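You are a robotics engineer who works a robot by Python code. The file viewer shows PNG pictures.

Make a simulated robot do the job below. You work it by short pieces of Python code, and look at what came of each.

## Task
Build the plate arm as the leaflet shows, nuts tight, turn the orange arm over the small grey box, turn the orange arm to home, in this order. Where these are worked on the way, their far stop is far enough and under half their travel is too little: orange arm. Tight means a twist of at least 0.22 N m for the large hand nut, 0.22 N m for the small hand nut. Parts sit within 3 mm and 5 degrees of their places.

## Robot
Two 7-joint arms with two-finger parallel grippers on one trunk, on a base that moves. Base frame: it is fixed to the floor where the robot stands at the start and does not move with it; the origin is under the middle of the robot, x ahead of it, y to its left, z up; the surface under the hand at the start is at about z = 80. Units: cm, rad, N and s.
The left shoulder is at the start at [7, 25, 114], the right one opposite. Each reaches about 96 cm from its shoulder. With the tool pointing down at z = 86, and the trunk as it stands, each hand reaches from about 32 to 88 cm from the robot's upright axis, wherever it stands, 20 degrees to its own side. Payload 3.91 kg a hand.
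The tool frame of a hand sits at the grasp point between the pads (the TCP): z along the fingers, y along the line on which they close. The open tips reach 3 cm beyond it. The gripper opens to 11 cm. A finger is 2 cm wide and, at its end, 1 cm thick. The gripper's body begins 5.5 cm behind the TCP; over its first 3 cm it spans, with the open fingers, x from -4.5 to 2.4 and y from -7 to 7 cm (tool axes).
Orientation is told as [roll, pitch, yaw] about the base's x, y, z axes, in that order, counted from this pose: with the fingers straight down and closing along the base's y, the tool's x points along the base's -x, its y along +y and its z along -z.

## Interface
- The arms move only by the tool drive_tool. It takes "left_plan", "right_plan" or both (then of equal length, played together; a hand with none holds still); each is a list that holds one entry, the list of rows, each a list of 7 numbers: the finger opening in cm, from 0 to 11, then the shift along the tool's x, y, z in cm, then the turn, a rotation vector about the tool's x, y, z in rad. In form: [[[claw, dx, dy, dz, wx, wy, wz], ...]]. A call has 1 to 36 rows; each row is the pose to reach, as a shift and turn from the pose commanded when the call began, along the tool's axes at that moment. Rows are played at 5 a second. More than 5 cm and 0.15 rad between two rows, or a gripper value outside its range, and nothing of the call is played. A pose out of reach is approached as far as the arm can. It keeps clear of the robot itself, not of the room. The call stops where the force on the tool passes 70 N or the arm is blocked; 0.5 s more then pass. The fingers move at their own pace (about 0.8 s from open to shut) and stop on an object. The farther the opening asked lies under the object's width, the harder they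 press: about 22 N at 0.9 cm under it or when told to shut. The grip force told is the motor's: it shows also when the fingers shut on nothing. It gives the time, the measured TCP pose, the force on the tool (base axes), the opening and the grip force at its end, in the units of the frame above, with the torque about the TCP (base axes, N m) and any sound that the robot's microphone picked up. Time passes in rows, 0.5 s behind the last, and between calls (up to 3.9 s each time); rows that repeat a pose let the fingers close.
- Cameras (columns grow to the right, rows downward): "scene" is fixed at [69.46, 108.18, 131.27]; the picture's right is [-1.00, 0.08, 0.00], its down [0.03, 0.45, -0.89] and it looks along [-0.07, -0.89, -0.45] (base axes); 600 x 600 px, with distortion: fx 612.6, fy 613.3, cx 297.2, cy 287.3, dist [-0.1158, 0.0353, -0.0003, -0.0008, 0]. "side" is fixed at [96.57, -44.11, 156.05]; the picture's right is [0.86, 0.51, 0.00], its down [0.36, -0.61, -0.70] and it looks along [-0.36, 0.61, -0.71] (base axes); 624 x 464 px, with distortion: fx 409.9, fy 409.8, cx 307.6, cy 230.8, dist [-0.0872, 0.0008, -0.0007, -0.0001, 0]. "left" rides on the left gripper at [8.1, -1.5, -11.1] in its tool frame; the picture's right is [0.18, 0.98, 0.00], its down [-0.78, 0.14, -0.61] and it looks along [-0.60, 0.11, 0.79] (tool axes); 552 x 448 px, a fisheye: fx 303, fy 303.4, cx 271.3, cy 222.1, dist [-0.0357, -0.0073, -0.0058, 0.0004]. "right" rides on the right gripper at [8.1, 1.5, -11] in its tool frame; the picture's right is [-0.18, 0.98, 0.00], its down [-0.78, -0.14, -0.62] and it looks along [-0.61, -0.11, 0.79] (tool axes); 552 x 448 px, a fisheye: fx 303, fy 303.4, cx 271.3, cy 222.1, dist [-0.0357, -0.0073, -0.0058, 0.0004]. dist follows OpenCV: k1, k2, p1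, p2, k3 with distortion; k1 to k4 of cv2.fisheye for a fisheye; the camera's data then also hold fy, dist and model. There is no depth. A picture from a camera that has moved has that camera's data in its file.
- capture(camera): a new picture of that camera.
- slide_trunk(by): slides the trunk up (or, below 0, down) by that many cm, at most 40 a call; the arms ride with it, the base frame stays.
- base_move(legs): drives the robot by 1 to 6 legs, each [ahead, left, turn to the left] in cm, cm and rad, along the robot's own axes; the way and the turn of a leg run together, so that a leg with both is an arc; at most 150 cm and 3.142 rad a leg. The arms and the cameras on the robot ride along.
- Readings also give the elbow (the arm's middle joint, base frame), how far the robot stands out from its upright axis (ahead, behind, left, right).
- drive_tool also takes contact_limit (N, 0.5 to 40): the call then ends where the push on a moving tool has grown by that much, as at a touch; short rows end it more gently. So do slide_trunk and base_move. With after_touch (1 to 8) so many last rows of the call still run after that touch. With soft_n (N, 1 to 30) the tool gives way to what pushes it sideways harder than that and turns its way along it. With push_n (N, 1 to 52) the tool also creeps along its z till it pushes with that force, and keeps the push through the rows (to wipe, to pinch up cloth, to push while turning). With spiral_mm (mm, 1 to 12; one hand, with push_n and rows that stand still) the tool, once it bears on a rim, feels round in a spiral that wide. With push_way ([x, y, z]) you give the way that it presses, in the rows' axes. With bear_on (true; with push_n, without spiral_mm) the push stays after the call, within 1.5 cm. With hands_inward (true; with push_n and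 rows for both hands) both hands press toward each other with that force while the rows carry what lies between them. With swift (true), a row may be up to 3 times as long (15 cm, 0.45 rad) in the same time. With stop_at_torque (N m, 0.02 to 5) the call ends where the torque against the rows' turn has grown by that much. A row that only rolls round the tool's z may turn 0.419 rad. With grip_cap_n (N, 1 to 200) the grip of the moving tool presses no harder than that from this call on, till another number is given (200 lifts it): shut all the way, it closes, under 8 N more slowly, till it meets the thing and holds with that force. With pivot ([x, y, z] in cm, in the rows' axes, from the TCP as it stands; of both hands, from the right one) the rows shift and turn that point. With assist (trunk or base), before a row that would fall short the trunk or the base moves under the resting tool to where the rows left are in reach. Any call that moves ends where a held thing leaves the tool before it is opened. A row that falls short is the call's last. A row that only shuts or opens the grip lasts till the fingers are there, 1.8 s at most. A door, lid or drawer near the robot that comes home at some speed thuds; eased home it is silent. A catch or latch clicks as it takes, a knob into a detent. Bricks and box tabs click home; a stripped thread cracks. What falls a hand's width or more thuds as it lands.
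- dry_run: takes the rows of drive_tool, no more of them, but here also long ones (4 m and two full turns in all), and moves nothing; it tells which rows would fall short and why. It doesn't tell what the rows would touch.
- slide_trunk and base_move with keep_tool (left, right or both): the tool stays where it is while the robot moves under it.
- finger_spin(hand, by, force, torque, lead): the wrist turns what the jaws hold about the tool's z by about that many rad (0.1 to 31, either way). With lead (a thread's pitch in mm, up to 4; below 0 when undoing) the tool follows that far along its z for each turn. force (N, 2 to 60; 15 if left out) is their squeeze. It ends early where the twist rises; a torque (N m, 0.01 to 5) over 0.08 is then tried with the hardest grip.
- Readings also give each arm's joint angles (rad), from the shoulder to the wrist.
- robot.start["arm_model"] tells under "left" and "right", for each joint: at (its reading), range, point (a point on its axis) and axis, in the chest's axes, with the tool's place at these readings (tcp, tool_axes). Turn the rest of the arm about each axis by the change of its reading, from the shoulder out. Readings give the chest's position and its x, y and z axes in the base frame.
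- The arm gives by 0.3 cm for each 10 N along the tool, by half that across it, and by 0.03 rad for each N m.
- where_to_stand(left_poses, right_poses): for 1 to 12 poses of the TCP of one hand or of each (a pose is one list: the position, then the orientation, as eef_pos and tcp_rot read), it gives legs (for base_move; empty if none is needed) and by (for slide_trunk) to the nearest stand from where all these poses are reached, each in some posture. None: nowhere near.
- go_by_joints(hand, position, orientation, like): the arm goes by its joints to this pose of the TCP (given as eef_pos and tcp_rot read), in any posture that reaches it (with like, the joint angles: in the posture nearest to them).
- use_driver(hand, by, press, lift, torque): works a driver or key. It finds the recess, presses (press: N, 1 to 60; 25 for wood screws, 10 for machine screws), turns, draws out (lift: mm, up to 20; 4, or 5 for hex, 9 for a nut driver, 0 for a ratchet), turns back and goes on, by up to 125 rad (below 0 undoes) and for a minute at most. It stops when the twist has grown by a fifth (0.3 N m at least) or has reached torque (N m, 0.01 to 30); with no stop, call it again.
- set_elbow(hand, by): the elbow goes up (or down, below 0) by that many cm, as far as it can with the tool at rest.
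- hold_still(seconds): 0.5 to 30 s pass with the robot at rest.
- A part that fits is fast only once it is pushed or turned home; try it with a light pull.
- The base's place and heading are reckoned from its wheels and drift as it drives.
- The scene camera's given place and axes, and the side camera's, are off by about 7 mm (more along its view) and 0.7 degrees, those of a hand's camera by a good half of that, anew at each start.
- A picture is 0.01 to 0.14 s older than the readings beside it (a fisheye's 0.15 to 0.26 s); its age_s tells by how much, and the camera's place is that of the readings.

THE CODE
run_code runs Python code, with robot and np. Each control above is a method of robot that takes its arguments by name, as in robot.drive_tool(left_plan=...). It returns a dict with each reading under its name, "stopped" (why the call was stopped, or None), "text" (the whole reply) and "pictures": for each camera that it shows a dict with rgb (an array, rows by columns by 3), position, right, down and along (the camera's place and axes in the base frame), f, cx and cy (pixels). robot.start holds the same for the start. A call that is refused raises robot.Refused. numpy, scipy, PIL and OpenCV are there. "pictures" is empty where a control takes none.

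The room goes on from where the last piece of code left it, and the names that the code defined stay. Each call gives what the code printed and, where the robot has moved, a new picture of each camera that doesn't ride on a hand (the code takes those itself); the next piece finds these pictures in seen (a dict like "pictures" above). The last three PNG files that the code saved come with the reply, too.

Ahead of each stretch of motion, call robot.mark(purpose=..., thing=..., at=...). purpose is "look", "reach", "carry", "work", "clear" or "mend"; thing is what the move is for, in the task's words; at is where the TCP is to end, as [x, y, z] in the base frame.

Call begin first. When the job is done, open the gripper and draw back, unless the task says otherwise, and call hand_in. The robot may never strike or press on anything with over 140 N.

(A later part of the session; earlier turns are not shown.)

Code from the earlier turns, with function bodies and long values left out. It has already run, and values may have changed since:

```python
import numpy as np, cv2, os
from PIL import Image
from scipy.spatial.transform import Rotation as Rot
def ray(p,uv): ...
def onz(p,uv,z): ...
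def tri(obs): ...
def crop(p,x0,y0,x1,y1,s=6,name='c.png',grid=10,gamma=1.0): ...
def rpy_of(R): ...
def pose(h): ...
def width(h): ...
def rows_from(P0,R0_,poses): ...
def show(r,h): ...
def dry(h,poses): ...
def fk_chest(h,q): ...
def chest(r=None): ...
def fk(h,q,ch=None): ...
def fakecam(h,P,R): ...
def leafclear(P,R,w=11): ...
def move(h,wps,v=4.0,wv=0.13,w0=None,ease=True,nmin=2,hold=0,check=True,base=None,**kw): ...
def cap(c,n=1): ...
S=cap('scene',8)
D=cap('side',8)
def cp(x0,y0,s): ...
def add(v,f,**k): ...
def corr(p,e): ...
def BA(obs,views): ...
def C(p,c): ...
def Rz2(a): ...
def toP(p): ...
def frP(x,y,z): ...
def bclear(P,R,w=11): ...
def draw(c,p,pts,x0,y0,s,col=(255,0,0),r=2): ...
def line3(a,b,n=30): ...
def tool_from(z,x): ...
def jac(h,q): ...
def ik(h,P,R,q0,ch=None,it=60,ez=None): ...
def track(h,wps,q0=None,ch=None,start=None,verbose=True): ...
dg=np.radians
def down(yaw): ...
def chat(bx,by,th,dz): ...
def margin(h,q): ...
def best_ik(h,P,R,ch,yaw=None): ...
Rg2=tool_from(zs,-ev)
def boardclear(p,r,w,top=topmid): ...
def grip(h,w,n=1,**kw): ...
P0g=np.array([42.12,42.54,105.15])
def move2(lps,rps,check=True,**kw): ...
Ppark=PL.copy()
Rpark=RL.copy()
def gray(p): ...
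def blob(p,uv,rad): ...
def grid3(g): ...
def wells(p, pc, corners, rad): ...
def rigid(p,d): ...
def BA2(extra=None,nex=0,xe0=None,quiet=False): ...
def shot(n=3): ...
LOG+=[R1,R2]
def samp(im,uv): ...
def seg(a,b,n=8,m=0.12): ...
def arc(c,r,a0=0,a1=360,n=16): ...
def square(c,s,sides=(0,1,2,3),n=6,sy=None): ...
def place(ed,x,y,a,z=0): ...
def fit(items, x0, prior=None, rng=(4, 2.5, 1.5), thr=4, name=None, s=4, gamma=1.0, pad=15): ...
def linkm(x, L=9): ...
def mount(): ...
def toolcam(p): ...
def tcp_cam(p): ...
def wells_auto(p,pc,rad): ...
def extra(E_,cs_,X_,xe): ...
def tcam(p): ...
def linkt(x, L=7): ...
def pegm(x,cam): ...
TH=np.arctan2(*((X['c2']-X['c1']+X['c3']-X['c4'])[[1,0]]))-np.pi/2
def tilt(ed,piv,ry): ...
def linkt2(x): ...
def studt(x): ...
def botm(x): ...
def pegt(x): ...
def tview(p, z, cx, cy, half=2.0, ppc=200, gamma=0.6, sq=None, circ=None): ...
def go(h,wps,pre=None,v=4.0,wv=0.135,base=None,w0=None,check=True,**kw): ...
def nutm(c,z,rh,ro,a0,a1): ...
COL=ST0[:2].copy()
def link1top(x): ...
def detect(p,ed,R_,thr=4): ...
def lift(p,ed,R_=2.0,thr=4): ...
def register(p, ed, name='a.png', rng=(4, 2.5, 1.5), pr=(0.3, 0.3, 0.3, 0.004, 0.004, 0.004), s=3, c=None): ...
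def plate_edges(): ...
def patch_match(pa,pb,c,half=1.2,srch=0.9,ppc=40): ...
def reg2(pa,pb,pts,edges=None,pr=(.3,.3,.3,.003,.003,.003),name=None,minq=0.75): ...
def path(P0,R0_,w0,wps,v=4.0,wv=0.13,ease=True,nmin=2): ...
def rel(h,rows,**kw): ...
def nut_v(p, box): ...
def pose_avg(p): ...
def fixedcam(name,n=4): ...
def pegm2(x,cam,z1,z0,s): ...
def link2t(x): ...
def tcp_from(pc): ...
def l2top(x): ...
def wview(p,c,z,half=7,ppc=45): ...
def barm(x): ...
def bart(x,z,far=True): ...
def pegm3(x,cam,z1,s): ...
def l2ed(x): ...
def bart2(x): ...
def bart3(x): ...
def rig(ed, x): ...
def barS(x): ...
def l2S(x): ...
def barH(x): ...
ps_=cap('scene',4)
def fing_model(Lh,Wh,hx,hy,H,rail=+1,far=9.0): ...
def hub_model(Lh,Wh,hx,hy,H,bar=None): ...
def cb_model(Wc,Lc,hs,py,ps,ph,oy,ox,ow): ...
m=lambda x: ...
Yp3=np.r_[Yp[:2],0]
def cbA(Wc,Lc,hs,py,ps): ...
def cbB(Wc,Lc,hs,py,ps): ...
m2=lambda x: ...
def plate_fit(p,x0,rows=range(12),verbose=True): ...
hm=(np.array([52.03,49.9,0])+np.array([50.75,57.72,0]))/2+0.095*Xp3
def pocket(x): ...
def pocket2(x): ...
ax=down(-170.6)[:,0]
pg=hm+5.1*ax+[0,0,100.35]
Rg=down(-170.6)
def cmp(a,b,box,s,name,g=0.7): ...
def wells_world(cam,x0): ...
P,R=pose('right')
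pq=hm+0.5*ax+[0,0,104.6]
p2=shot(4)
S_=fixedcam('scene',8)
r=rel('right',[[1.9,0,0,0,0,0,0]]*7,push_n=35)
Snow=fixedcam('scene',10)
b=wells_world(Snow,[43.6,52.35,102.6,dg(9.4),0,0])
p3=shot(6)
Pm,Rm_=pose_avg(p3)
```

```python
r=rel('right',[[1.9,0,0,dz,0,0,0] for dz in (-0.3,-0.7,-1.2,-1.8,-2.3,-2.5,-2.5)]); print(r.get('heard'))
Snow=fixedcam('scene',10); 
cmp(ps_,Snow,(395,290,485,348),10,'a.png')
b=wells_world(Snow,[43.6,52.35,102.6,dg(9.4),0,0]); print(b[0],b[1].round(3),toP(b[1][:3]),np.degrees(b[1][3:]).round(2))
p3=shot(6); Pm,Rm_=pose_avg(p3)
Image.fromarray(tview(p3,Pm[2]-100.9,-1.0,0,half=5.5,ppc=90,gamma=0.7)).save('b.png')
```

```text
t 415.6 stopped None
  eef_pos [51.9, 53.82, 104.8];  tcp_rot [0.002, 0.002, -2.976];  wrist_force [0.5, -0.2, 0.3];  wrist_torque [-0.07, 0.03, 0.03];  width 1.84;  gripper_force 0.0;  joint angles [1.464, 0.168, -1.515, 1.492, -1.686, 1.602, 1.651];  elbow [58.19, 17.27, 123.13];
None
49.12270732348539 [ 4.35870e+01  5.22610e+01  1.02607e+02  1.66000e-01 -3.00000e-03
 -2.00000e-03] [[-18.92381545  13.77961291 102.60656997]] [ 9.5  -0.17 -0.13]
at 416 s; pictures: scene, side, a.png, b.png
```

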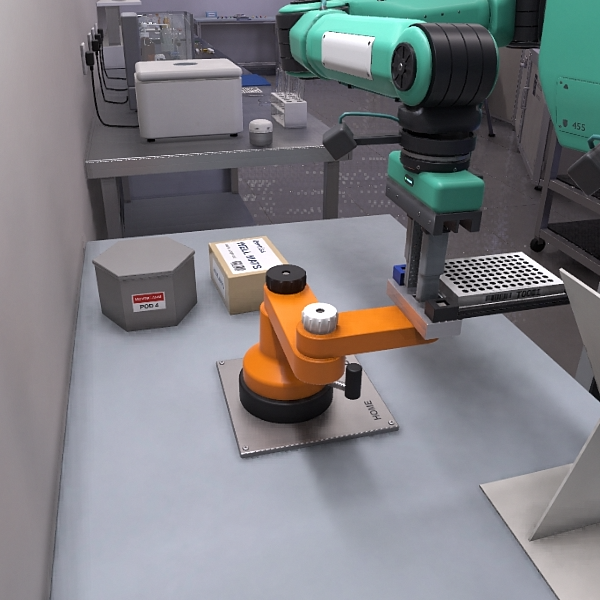

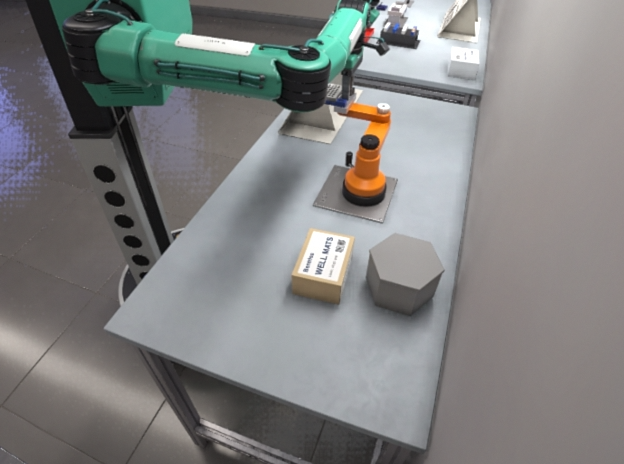

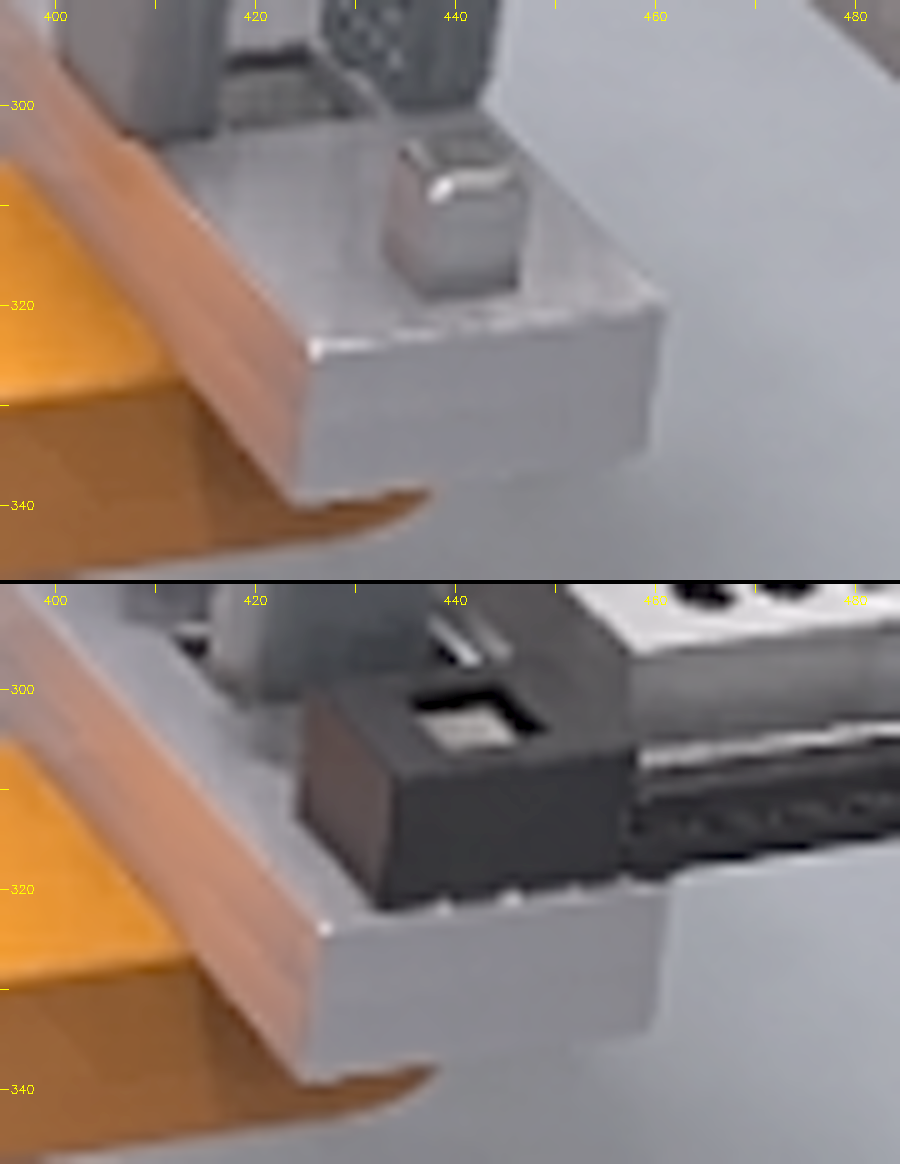

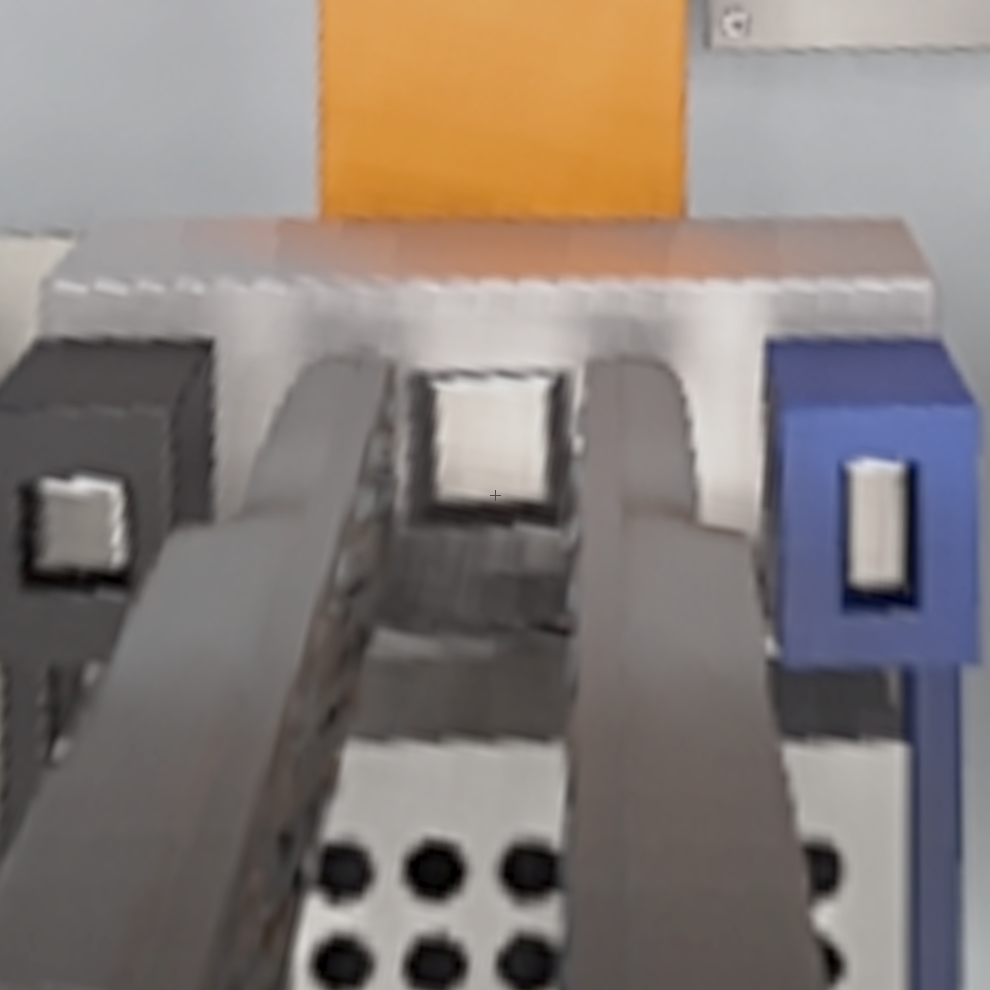

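```python
P,R=pose('right')
robot.mark(purpose='reach',thing='orange arm',at=[float(v) for v in pg])
r=move('right',[(P+0.8*ax+[0,0,1.3],Rg,2.4),(pg-0.8*ax+[0,0,5.6],Rg,6.2),(pg+[0,0,3.0],Rg,6.6),(pg,Rg,6.2)],v=2.0,w0=1.9)
p1=shot(6); tc=tcam(p1); Pm,Rm_=pose_avg(p1); print(Pm,rpy_of(Rm_))
zt=Pm[2]-99.1
Image.fromarray(tview(p1,zt,2.5,5,half=12,ppc=42,gamma=1.0)).save('a.png')
ec=Rm_.T@(np.r_[COL[:2],98.4]-Pm); print('expected column in tool',ec)
xs=fit([(tc,lambda x:[arc((x[0],x[1],ec[2]),x[2],0,360,14),arc((x[0],x[1],ec[2]),x[3],0,360,24)])],[ec[0],ec[1],0.5,2.35],[1,1,.05,.2],rng=(4,2.5,1.5),name='b.png',s=7,gamma=0.6)
xl=fit([(tc,lambda x:place([seg((-2.5,-x[2]/2,zt),(3,-x[2]/2,zt),10),seg((-2.5,x[2]/2,zt),(3,x[2]/2,zt),10)],0,x[0],x[1]))],[0,0,4.5],[1,.1,.3],rng=(4,2,1.5))
print('column in base',Pm+Rm_@[xs[0],xs[1],ec[2]],COL)
```

```text
t 417.7 stopped None
  eef_pos [56.32, 54.7, 100.29];  tcp_rot [-0.004, 0.001, -2.978];  wrist_force [-0.3, 0.9, -0.5];  wrist_torque [-0.01, 0.01, 0.0];  width 6.26;  gripper_force 0.1;  joint angles [1.414, 0.159, -1.545, 1.342, -1.728, 1.531, 1.517];  elbow [58.38, 17.35, 121.32];
[ 56.31787904  54.7318404  100.36939441] [-4.20029415e-03  1.60084134e-03 -2.97711805e+00]
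expected column in tool [ 6.01605932 14.05879694  1.91999372]
fit [ 5.819 14.199  0.524  2.324] med px 0.09 n ['36/38']
fit [ 0.163 -0.     4.526] med px 0.09 n ['20/20']
column in base [64.38534464 41.68599612 98.39909671] [64.55642944 41.85640292]
at 418 s; pictures: scene, side, a.png, b.png
```

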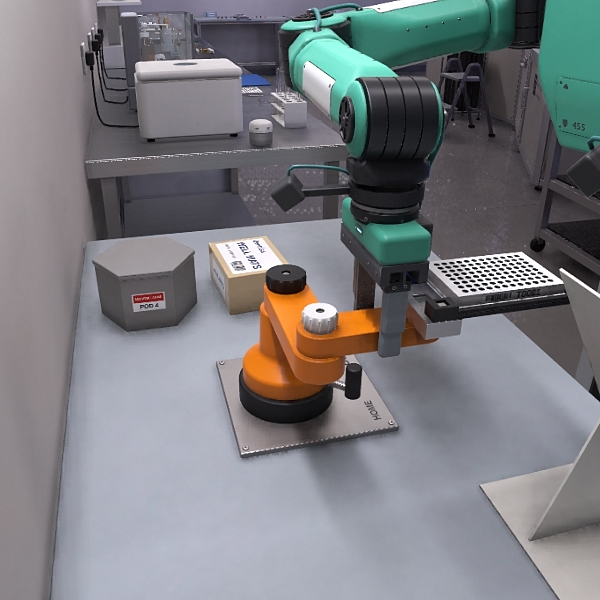

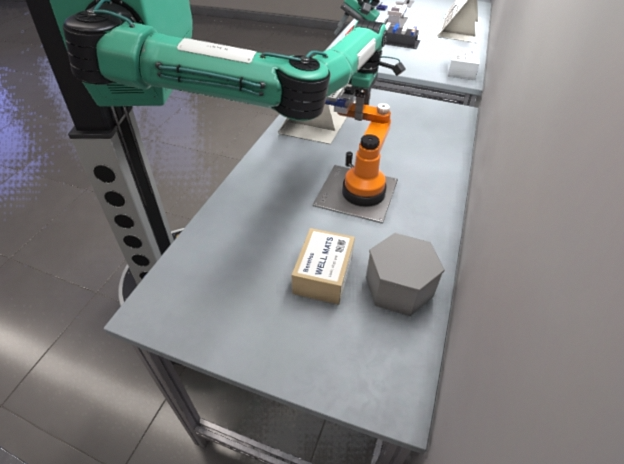

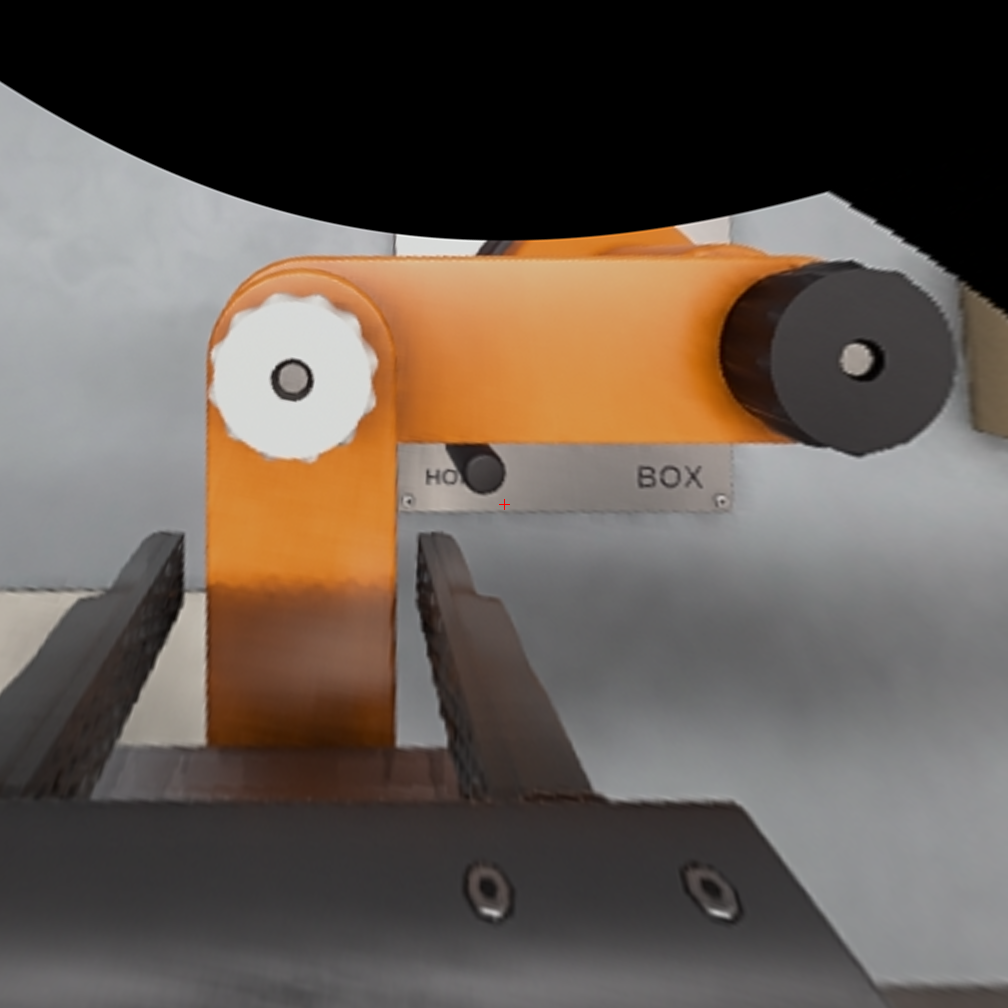

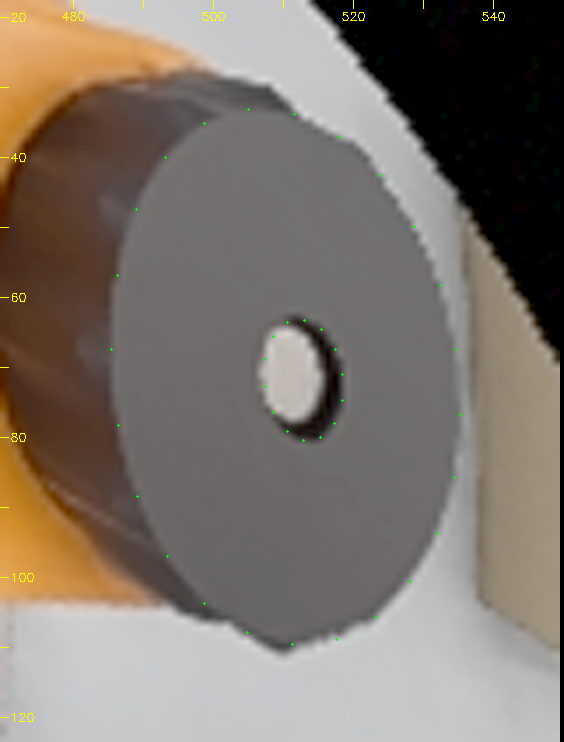

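```python
def arc_rows(piv,angs,w,R):
    zt=R.T@np.array([0,0,1.]); out=[]
    for a in angs:
        rv=zt*a; d=np.array(piv)-Rot.from_rotvec(rv).apply(np.array(piv))
        out.append([w]+[float(v) for v in d]+[float(v) for v in rv])
    return out
angs=np.cumsum([0.015,0.03,0.05]+[0.065]*30); print(np.degrees(angs[-1]))
rows=arc_rows([5.82,14.04,2.0],angs,3.0,Rm_)
t=robot.dry_run(right_plan=[rows])['text']; print(t)
if 'every row is in reach' in t:
    r=rel('right',[[5.2,0,0.16,0,0,0,0],[3.0,0,0.16,0,0,0,0],[3.0,0,0.16,0,0,0,0],[3.0,0,0.16,0,0,0,0]])
    PH,RH=pose('right')
    end=PH+RH@np.array(arc_rows([5.82,14.04,2.0],[np.pi/2],3,RH)[0][1:4])
    robot.mark(purpose='work',thing='orange arm',at=[float(v) for v in end])
    r=rel('right',rows,contact_limit=12); print(r.get('heard'))
    print('turned',np.degrees(Rot.from_matrix(pose('right')[1]@RH.T).as_rotvec()))
    p2=shot(4); Image.fromarray(cv2.resize(p2['rgb'],None,fx=1.8,fy=1.8,interpolation=cv2.INTER_CUBIC)).save('c.png')
```

```text
117.1698691042533
every row is in reach
t 418.8 stopped None
  eef_pos [56.37, 54.59, 100.29];  tcp_rot [-0.004, 0.001, -2.976];  wrist_force [0.3, 2.0, -0.6];  wrist_torque [0.05, 0.02, 0.02];  width 4.55;  gripper_force 22.0;  joint angles [1.414, 0.162, -1.545, 1.346, -1.728, 1.531, 1.515];  elbow [58.17, 17.23, 121.05];
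t 429.7 stopped stopped in row 28 (right hand): the force on the tool changed by as much as was asked; the commanded pose now lies on the row's line, as far along as the tool got
  eef_pos [51.99, 32.99, 100.33];  tcp_rot [-0.005, 0.012, -1.358];  wrist_force [1.6, 2.0, 0.1];  wrist_torque [0.09, -0.06, 0.03];  width 4.56;  gripper_force 21.9;  joint angles [1.443, 0.679, -1.644, 2.044, -1.733, 1.466, 0.089];  elbow [60.54, -3.29, 123.25];
click
turned [ 0.6190385  -0.34265305 92.70391051]
at 430 s; pictures: scene, side, c.png
```

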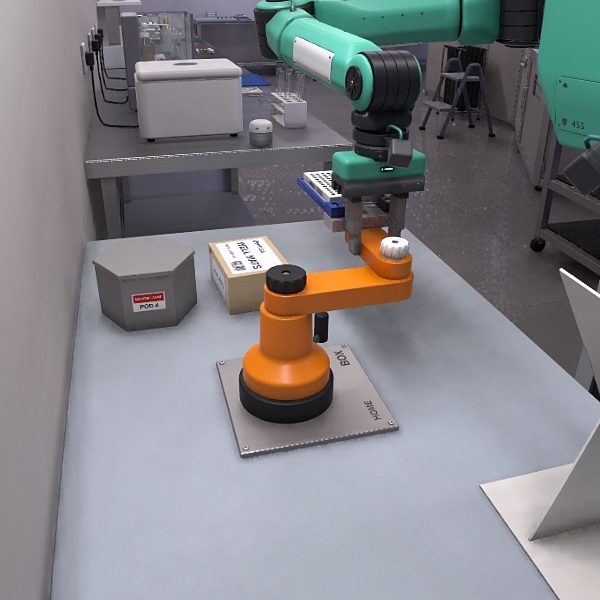

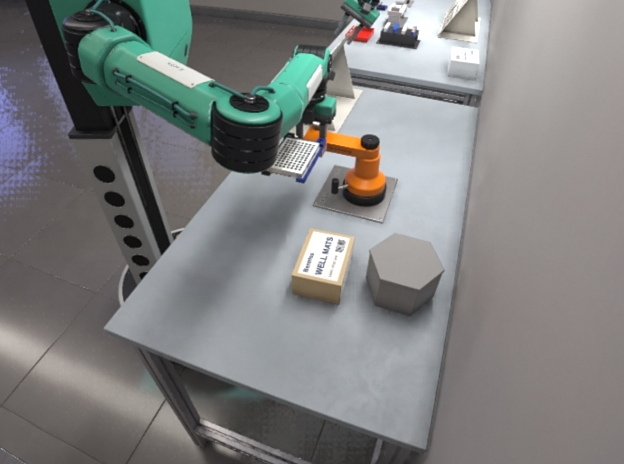

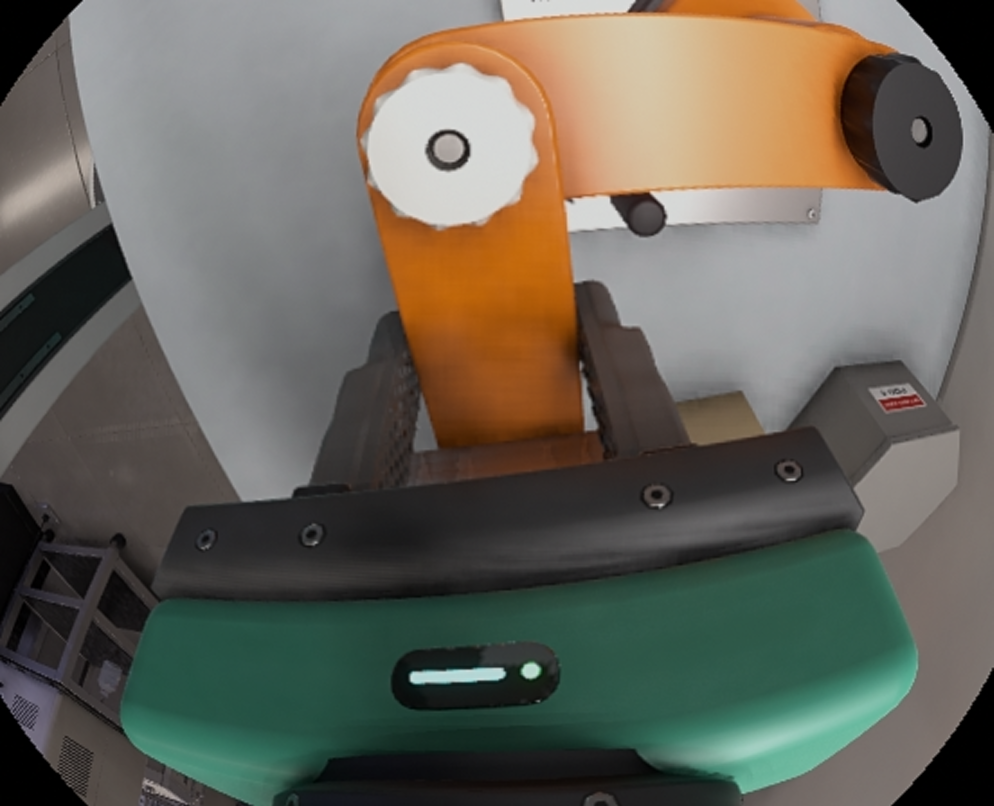

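```python
S_=fixedcam('scene',10); D_=fixedcam('side',10)
crop(S_,255,160,425,380,5,'a.png',10,0.8); crop(D_,250,115,400,225,7,'b.png',10,0.9)
Pm,Rm_=pose_avg(p2); tc2=tcam(p2); zt=Pm[2]-99.1
xl=fit([(tc2,lambda x:place([seg((-2.5,-x[2]/2,zt),(3,-x[2]/2,zt),10),seg((2.0,x[2]/2,zt),(3,x[2]/2,zt),5)],0,x[0],x[1]))],[0,0,4.526],[1,.1,.01],rng=(4,2,1.5))
ec=Rm_.T@(np.r_[COL[:2],98.4]-Pm)
xs2=fit([(tc2,lambda x:[arc((x[0],x[1],ec[2]),x[2],0,360,14),arc((x[0],x[1],ec[2]),x[3],0,360,24)])],[5.82,14.04,0.52,2.32],[1,1,.05,.2],rng=(4,2.5,1.5))
print('expected',ec,'column in base',Pm+Rm_@[xs2[0],xs2[1],ec[2]], 'tool yaw',np.degrees(rpy_of(Rm_)[2]))
Image.fromarray(tview(p2,Pm[2]-80.4,3,12,half=16,ppc=30,gamma=1.3)).save('c.png')
```

```text
fit [0.009 0.022 4.496] med px 0.19 n ['15/15']
fit [ 5.733 14.133  0.52   2.317] med px 0.12 n ['36/38']
expected [ 5.96632729 14.07244833  1.94026054] column in base [64.66514429 41.6409399  98.39718675] tool yaw -77.75683853363697
at 430 s; pictures: a.png, b.png, c.png
```

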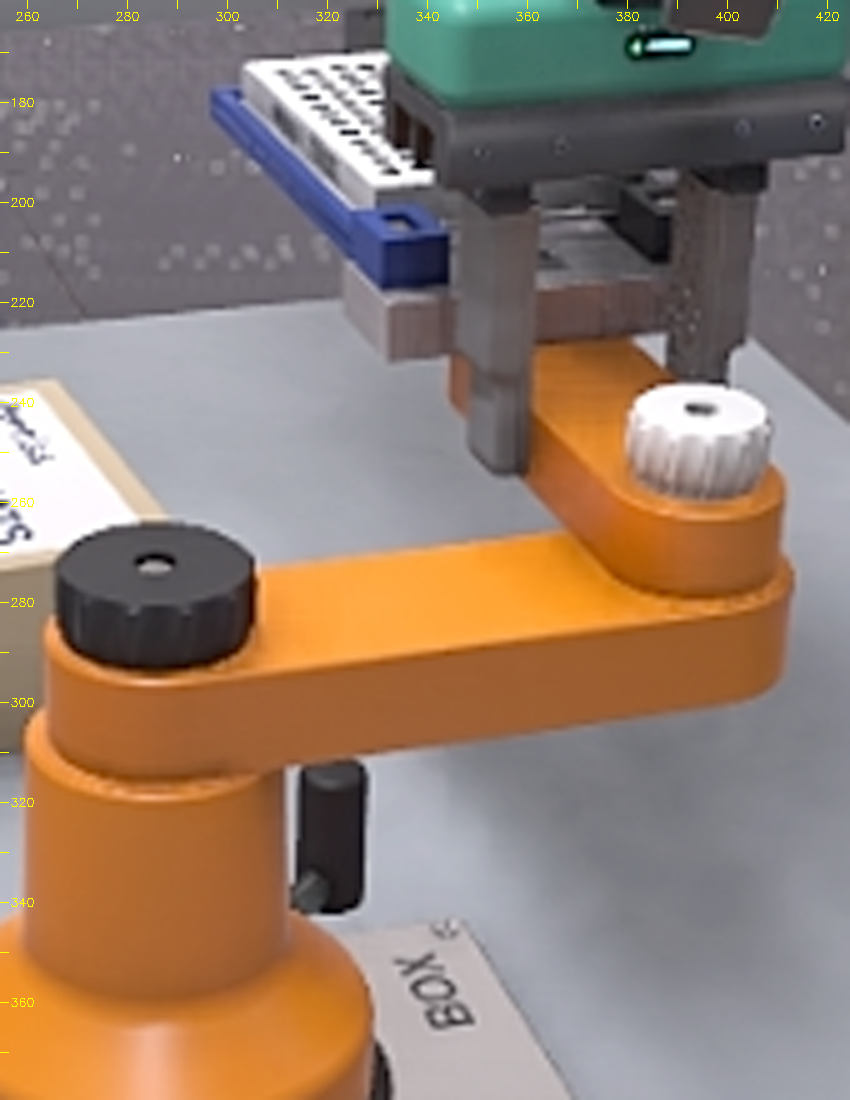

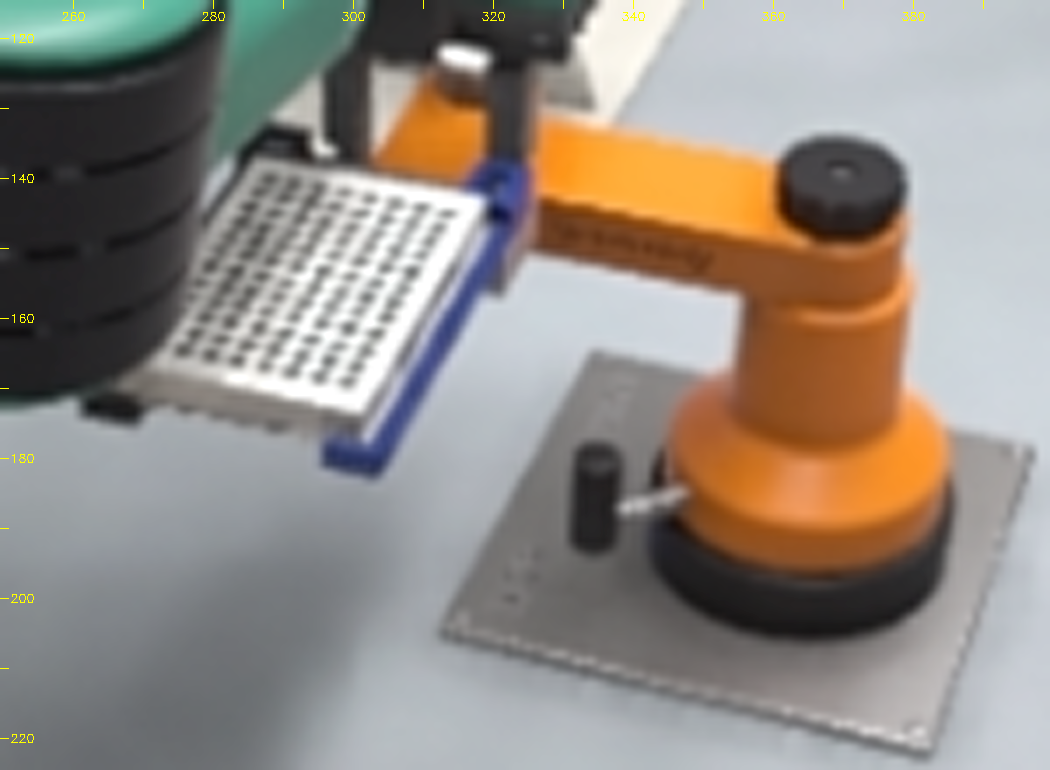

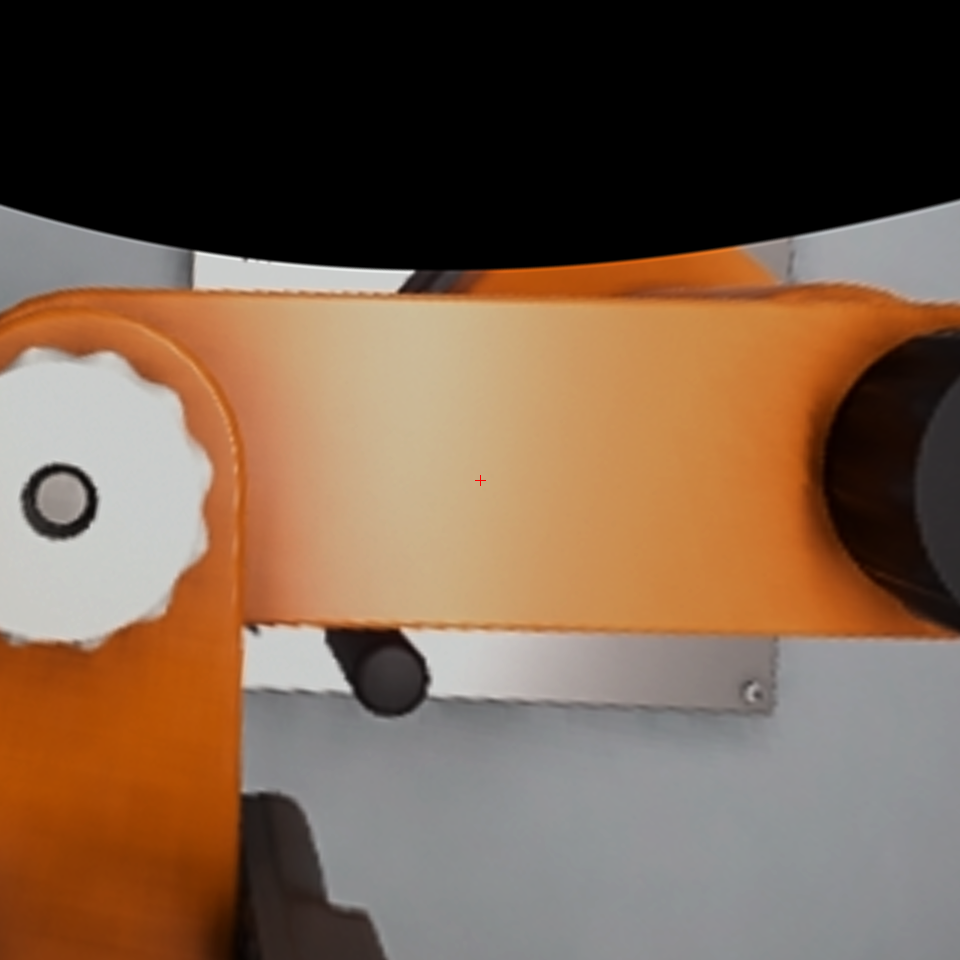

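```python
def box_edges(x0,x1,y0,y1,z,n=8):
    c=[(x0,y0,z),(x1,y0,z),(x1,y1,z),(x0,y1,z)]; return np.concatenate([seg(c[i],c[(i+1)%4],n,0)[0] for i in range(4)])
def arm_pts(ang):
    M=Rot.from_euler('z',TH+dg(ang)).as_matrix(); o=np.r_[COL[:2],0]
    pl=box_edges(-18.7-6.18,-18.7+6.18,14-4.08,14+4.08,102.7); fl=box_edges(-18.7-6.39,-18.7+6.39,14-4.27,14+4.27,101.27)
    fb=np.r_[box_edges(-25.7,-12.15,9.03,10.97,101.72),box_edges(-25.7,-12.15,17.03,18.97,101.72),box_edges(-12.15,-9.6,9.03,10.97,102.3,3)]
    return [q@M.T+o for q in (pl,fl,fb)]
D_=fixedcam('side',20); S_=fixedcam('scene',20)
c=crop(D_,255,128,335,190,13,None,10,0.9)
for q,col in zip(arm_pts(91.2),[(255,0,0),(255,255,0),(0,255,0)]): draw(c,D_,q,255,128,13,col,2)
Image.fromarray(c).save('a.png')
c=crop(S_,290,163,355,222,15,None,10,0.8)
for q,col in zip(arm_pts(91.2),[(255,0,0),(255,255,0),(0,255,0)]): draw(c,S_,q,290,163,15,col,2)
Image.fromarray(c).save('b.png')
```

```text
at 430 s; pictures: a.png, b.png
```

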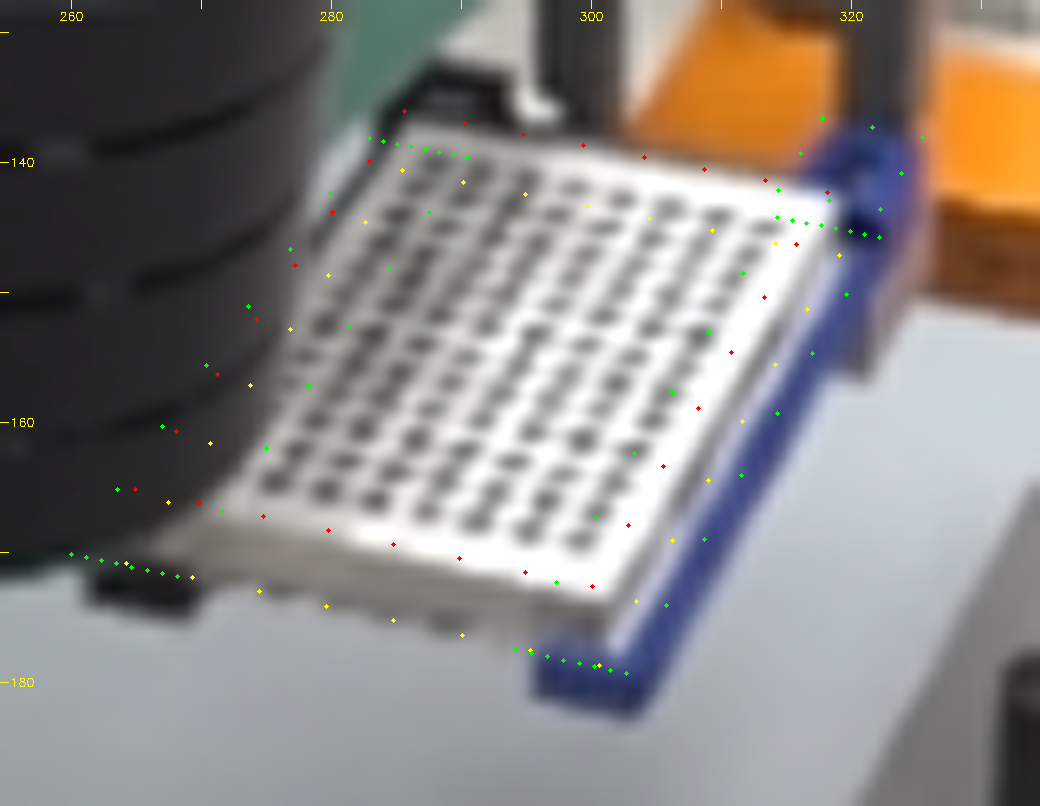

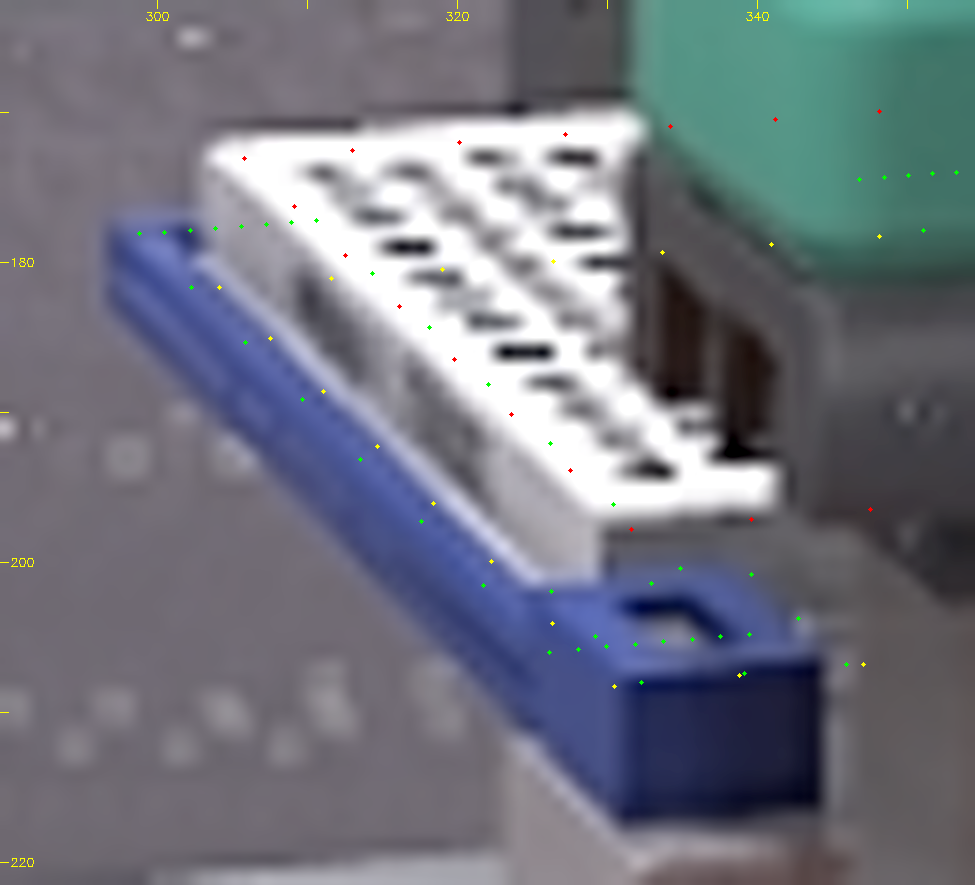

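```python
PB,RB=pose('right')
steps=[0.015,0.03,0.05]+[0.068]*20+[0.05,0.035,0.02,0.015,0.012,0.01,0.01,0.008]
angs=-np.cumsum(steps); print(np.degrees(angs[-6:]))
rows=arc_rows([5.75,14.12,2.0],angs,3.0,RB)
t=robot.dry_run(right_plan=[rows])['text']; print(t)
if 'every row is in reach' in t:
    robot.mark(purpose='work',thing='orange arm',at=[float(v) for v in PH])
    r=rel('right',rows,contact_limit=12); print(r.get('heard'))
    print('turned',np.degrees(Rot.from_matrix(pose('right')[1]@RB.T).as_rotvec()), 'from start',pose('right')[0]-PH)
    p3=shot(6); Image.fromarray(cv2.resize(p3['rgb'],None,fx=1.8,fy=1.8,interpolation=cv2.INTER_CUBIC)).save('c.png')
    Snow=fixedcam('scene',10); crop(Snow,255,235,585,400,3,'b.png',10,0.8)
    b=wells_world(Snow,[43.6,52.35,102.6,dg(9.4),0,0]); print(b[0],b[1].round(3),toP(b[1][:3]),np.degrees(b[1][3:]).round(2))
```

```text
[-89.38141604 -90.24085273 -90.92840209 -91.50135988 -92.07431768
 -92.53268391]
every row is in reach
t 440.8 stopped None
  eef_pos [56.44, 54.65, 100.35];  tcp_rot [-0.001, 0.009, -2.973];  wrist_force [-8.5, -2.0, 2.0];  wrist_torque [0.13, 0.28, -0.01];  width 4.58;  gripper_force 21.7;  joint angles [1.393, 0.157, -1.52, 1.339, -1.759, 1.548, 1.508];  elbow [58.12, 17.19, 120.51];
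click
turned [ -0.30260416  -0.10451776 -92.53487906] from start [0.07 0.06 0.06]
63.0121399751038 [ 4.36730e+01  5.23000e+01  1.02607e+02  1.64000e-01 -4.00000e-03
 -1.00000e-03] [[-18.83220162  13.80392614 102.60666836]] [ 9.41 -0.23 -0.06]
at 441 s; pictures: scene, side, c.png, b.png
```

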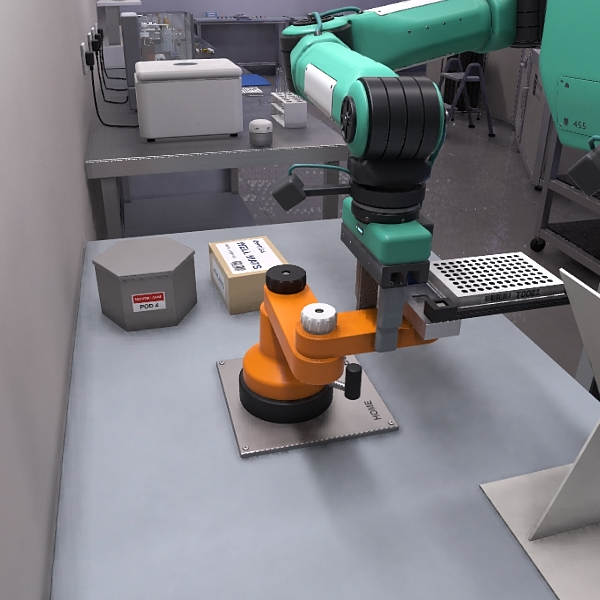

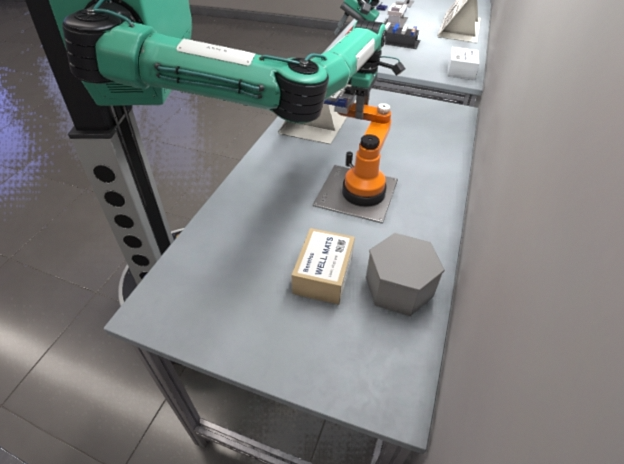

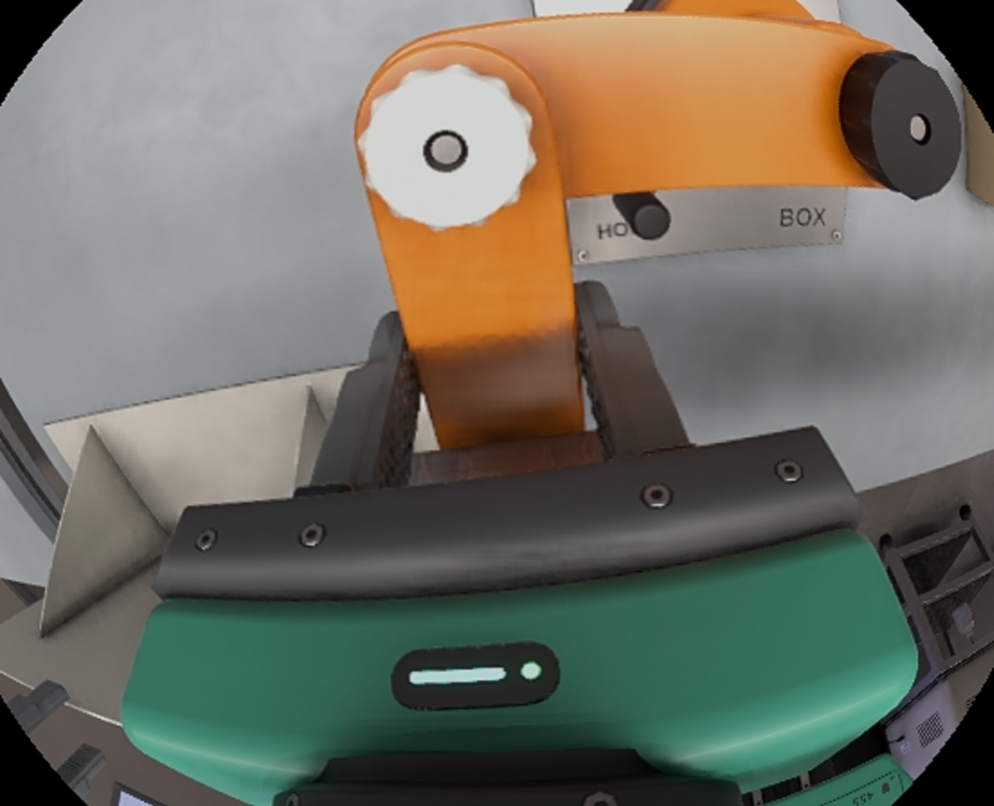

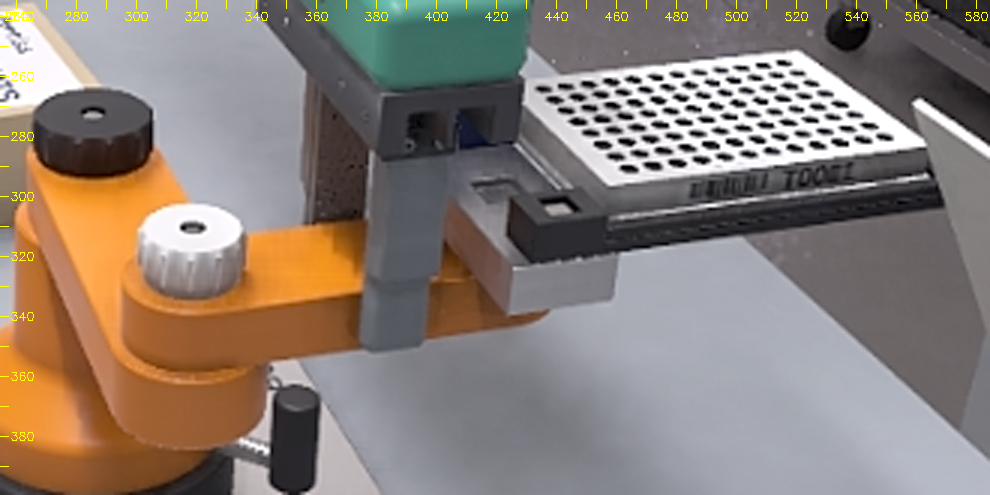

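```python
def onplane(cam,uv,n,d):
    r_=ray(cam,uv); t=(d-cam['position']@n)/(r_@n); return cam['position']+r_*t[:,None]
pA=[p for p in LOG if abs(p['tcp'][0][0]-43.59)<0.01 and abs(p['tcp'][0][2]-104.86)<0.01][-1]
pB=[p for p in LOG if abs(p['tcp'][0][0]-51.98)<0.01 and abs(p['tcp'][0][2]-105.81)<0.01][-1]
cA,cB=C(pA,'right'),C(pB,'right')
u=lambda x,y:((x+.5)/1.8-.5,(y+.5)/1.8-.5)
for nm,a,b in [('rib1 foot',u(270,197),None),('rib1 apex',u(183,463),None),('rib2 foot',u(57,286),u(79,357))]:
    if b is not None:
        q,e=tri([(cA,a),(cB,b)]); print(nm,toP(q).round(1),e, toP(onz(cA,[a],80.25)).round(1))
f1=onz(cA,[u(270,197)],80.25)[0]; print('rib1 foot',toP(f1).round(1))
ap=onplane(cA,[u(183,463)],Yp3,f1@Yp3)[0]; print('rib1 apex',toP(ap).round(1))
print('base back edge',toP(onz(cA,[u(15,298),u(280,183)],80.25)).round(1))
print('top corner',toP(onz(Snow,[(559.3,269),(561,267.3)],106.35)).round(2))
print('P0g',toP(P0g),'Ppark',toP(Ppark),rpy_of(Rpark),rpy_of(Rg2), pose('left')[0])
Image.fromarray(cv2.resize(S['rgb'],None,fx=1.6,fy=1.6,interpolation=cv2.INTER_CUBIC)).save('a.png')
Image.fromarray(cv2.resize(D['rgb'],None,fx=1.7,fy=1.7,interpolation=cv2.INTER_CUBIC)).save('b.png')
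```

```text
rib2 foot [[-18.3  55.4  79.3]] [[0.8, -0.8], [-0.7, 0.7]] [[-18.2  54.5  80.2]]
rib1 foot [[-17.9  29.4  80.2]]
rib1 apex [[-24.1  29.4 100.3]]
base back edge [[-17.1  62.3  80.2]
 [-17.1  28.3  80.2]]
top corner [[-20.74  21.65 106.35]
 [-21.13  21.37 106.35]]
P0g [[-22.00269401   4.44321136 105.15      ]] Ppark [[-22.13549207  42.35435569 105.11      ]] [5.220e-01 1.000e-03 1.745e+00] [5.23611478e-01 2.22044605e-16 1.74097748e+00] [ 38.23  80.09 110.01]
at 441 s; pictures: a.png, b.png
```

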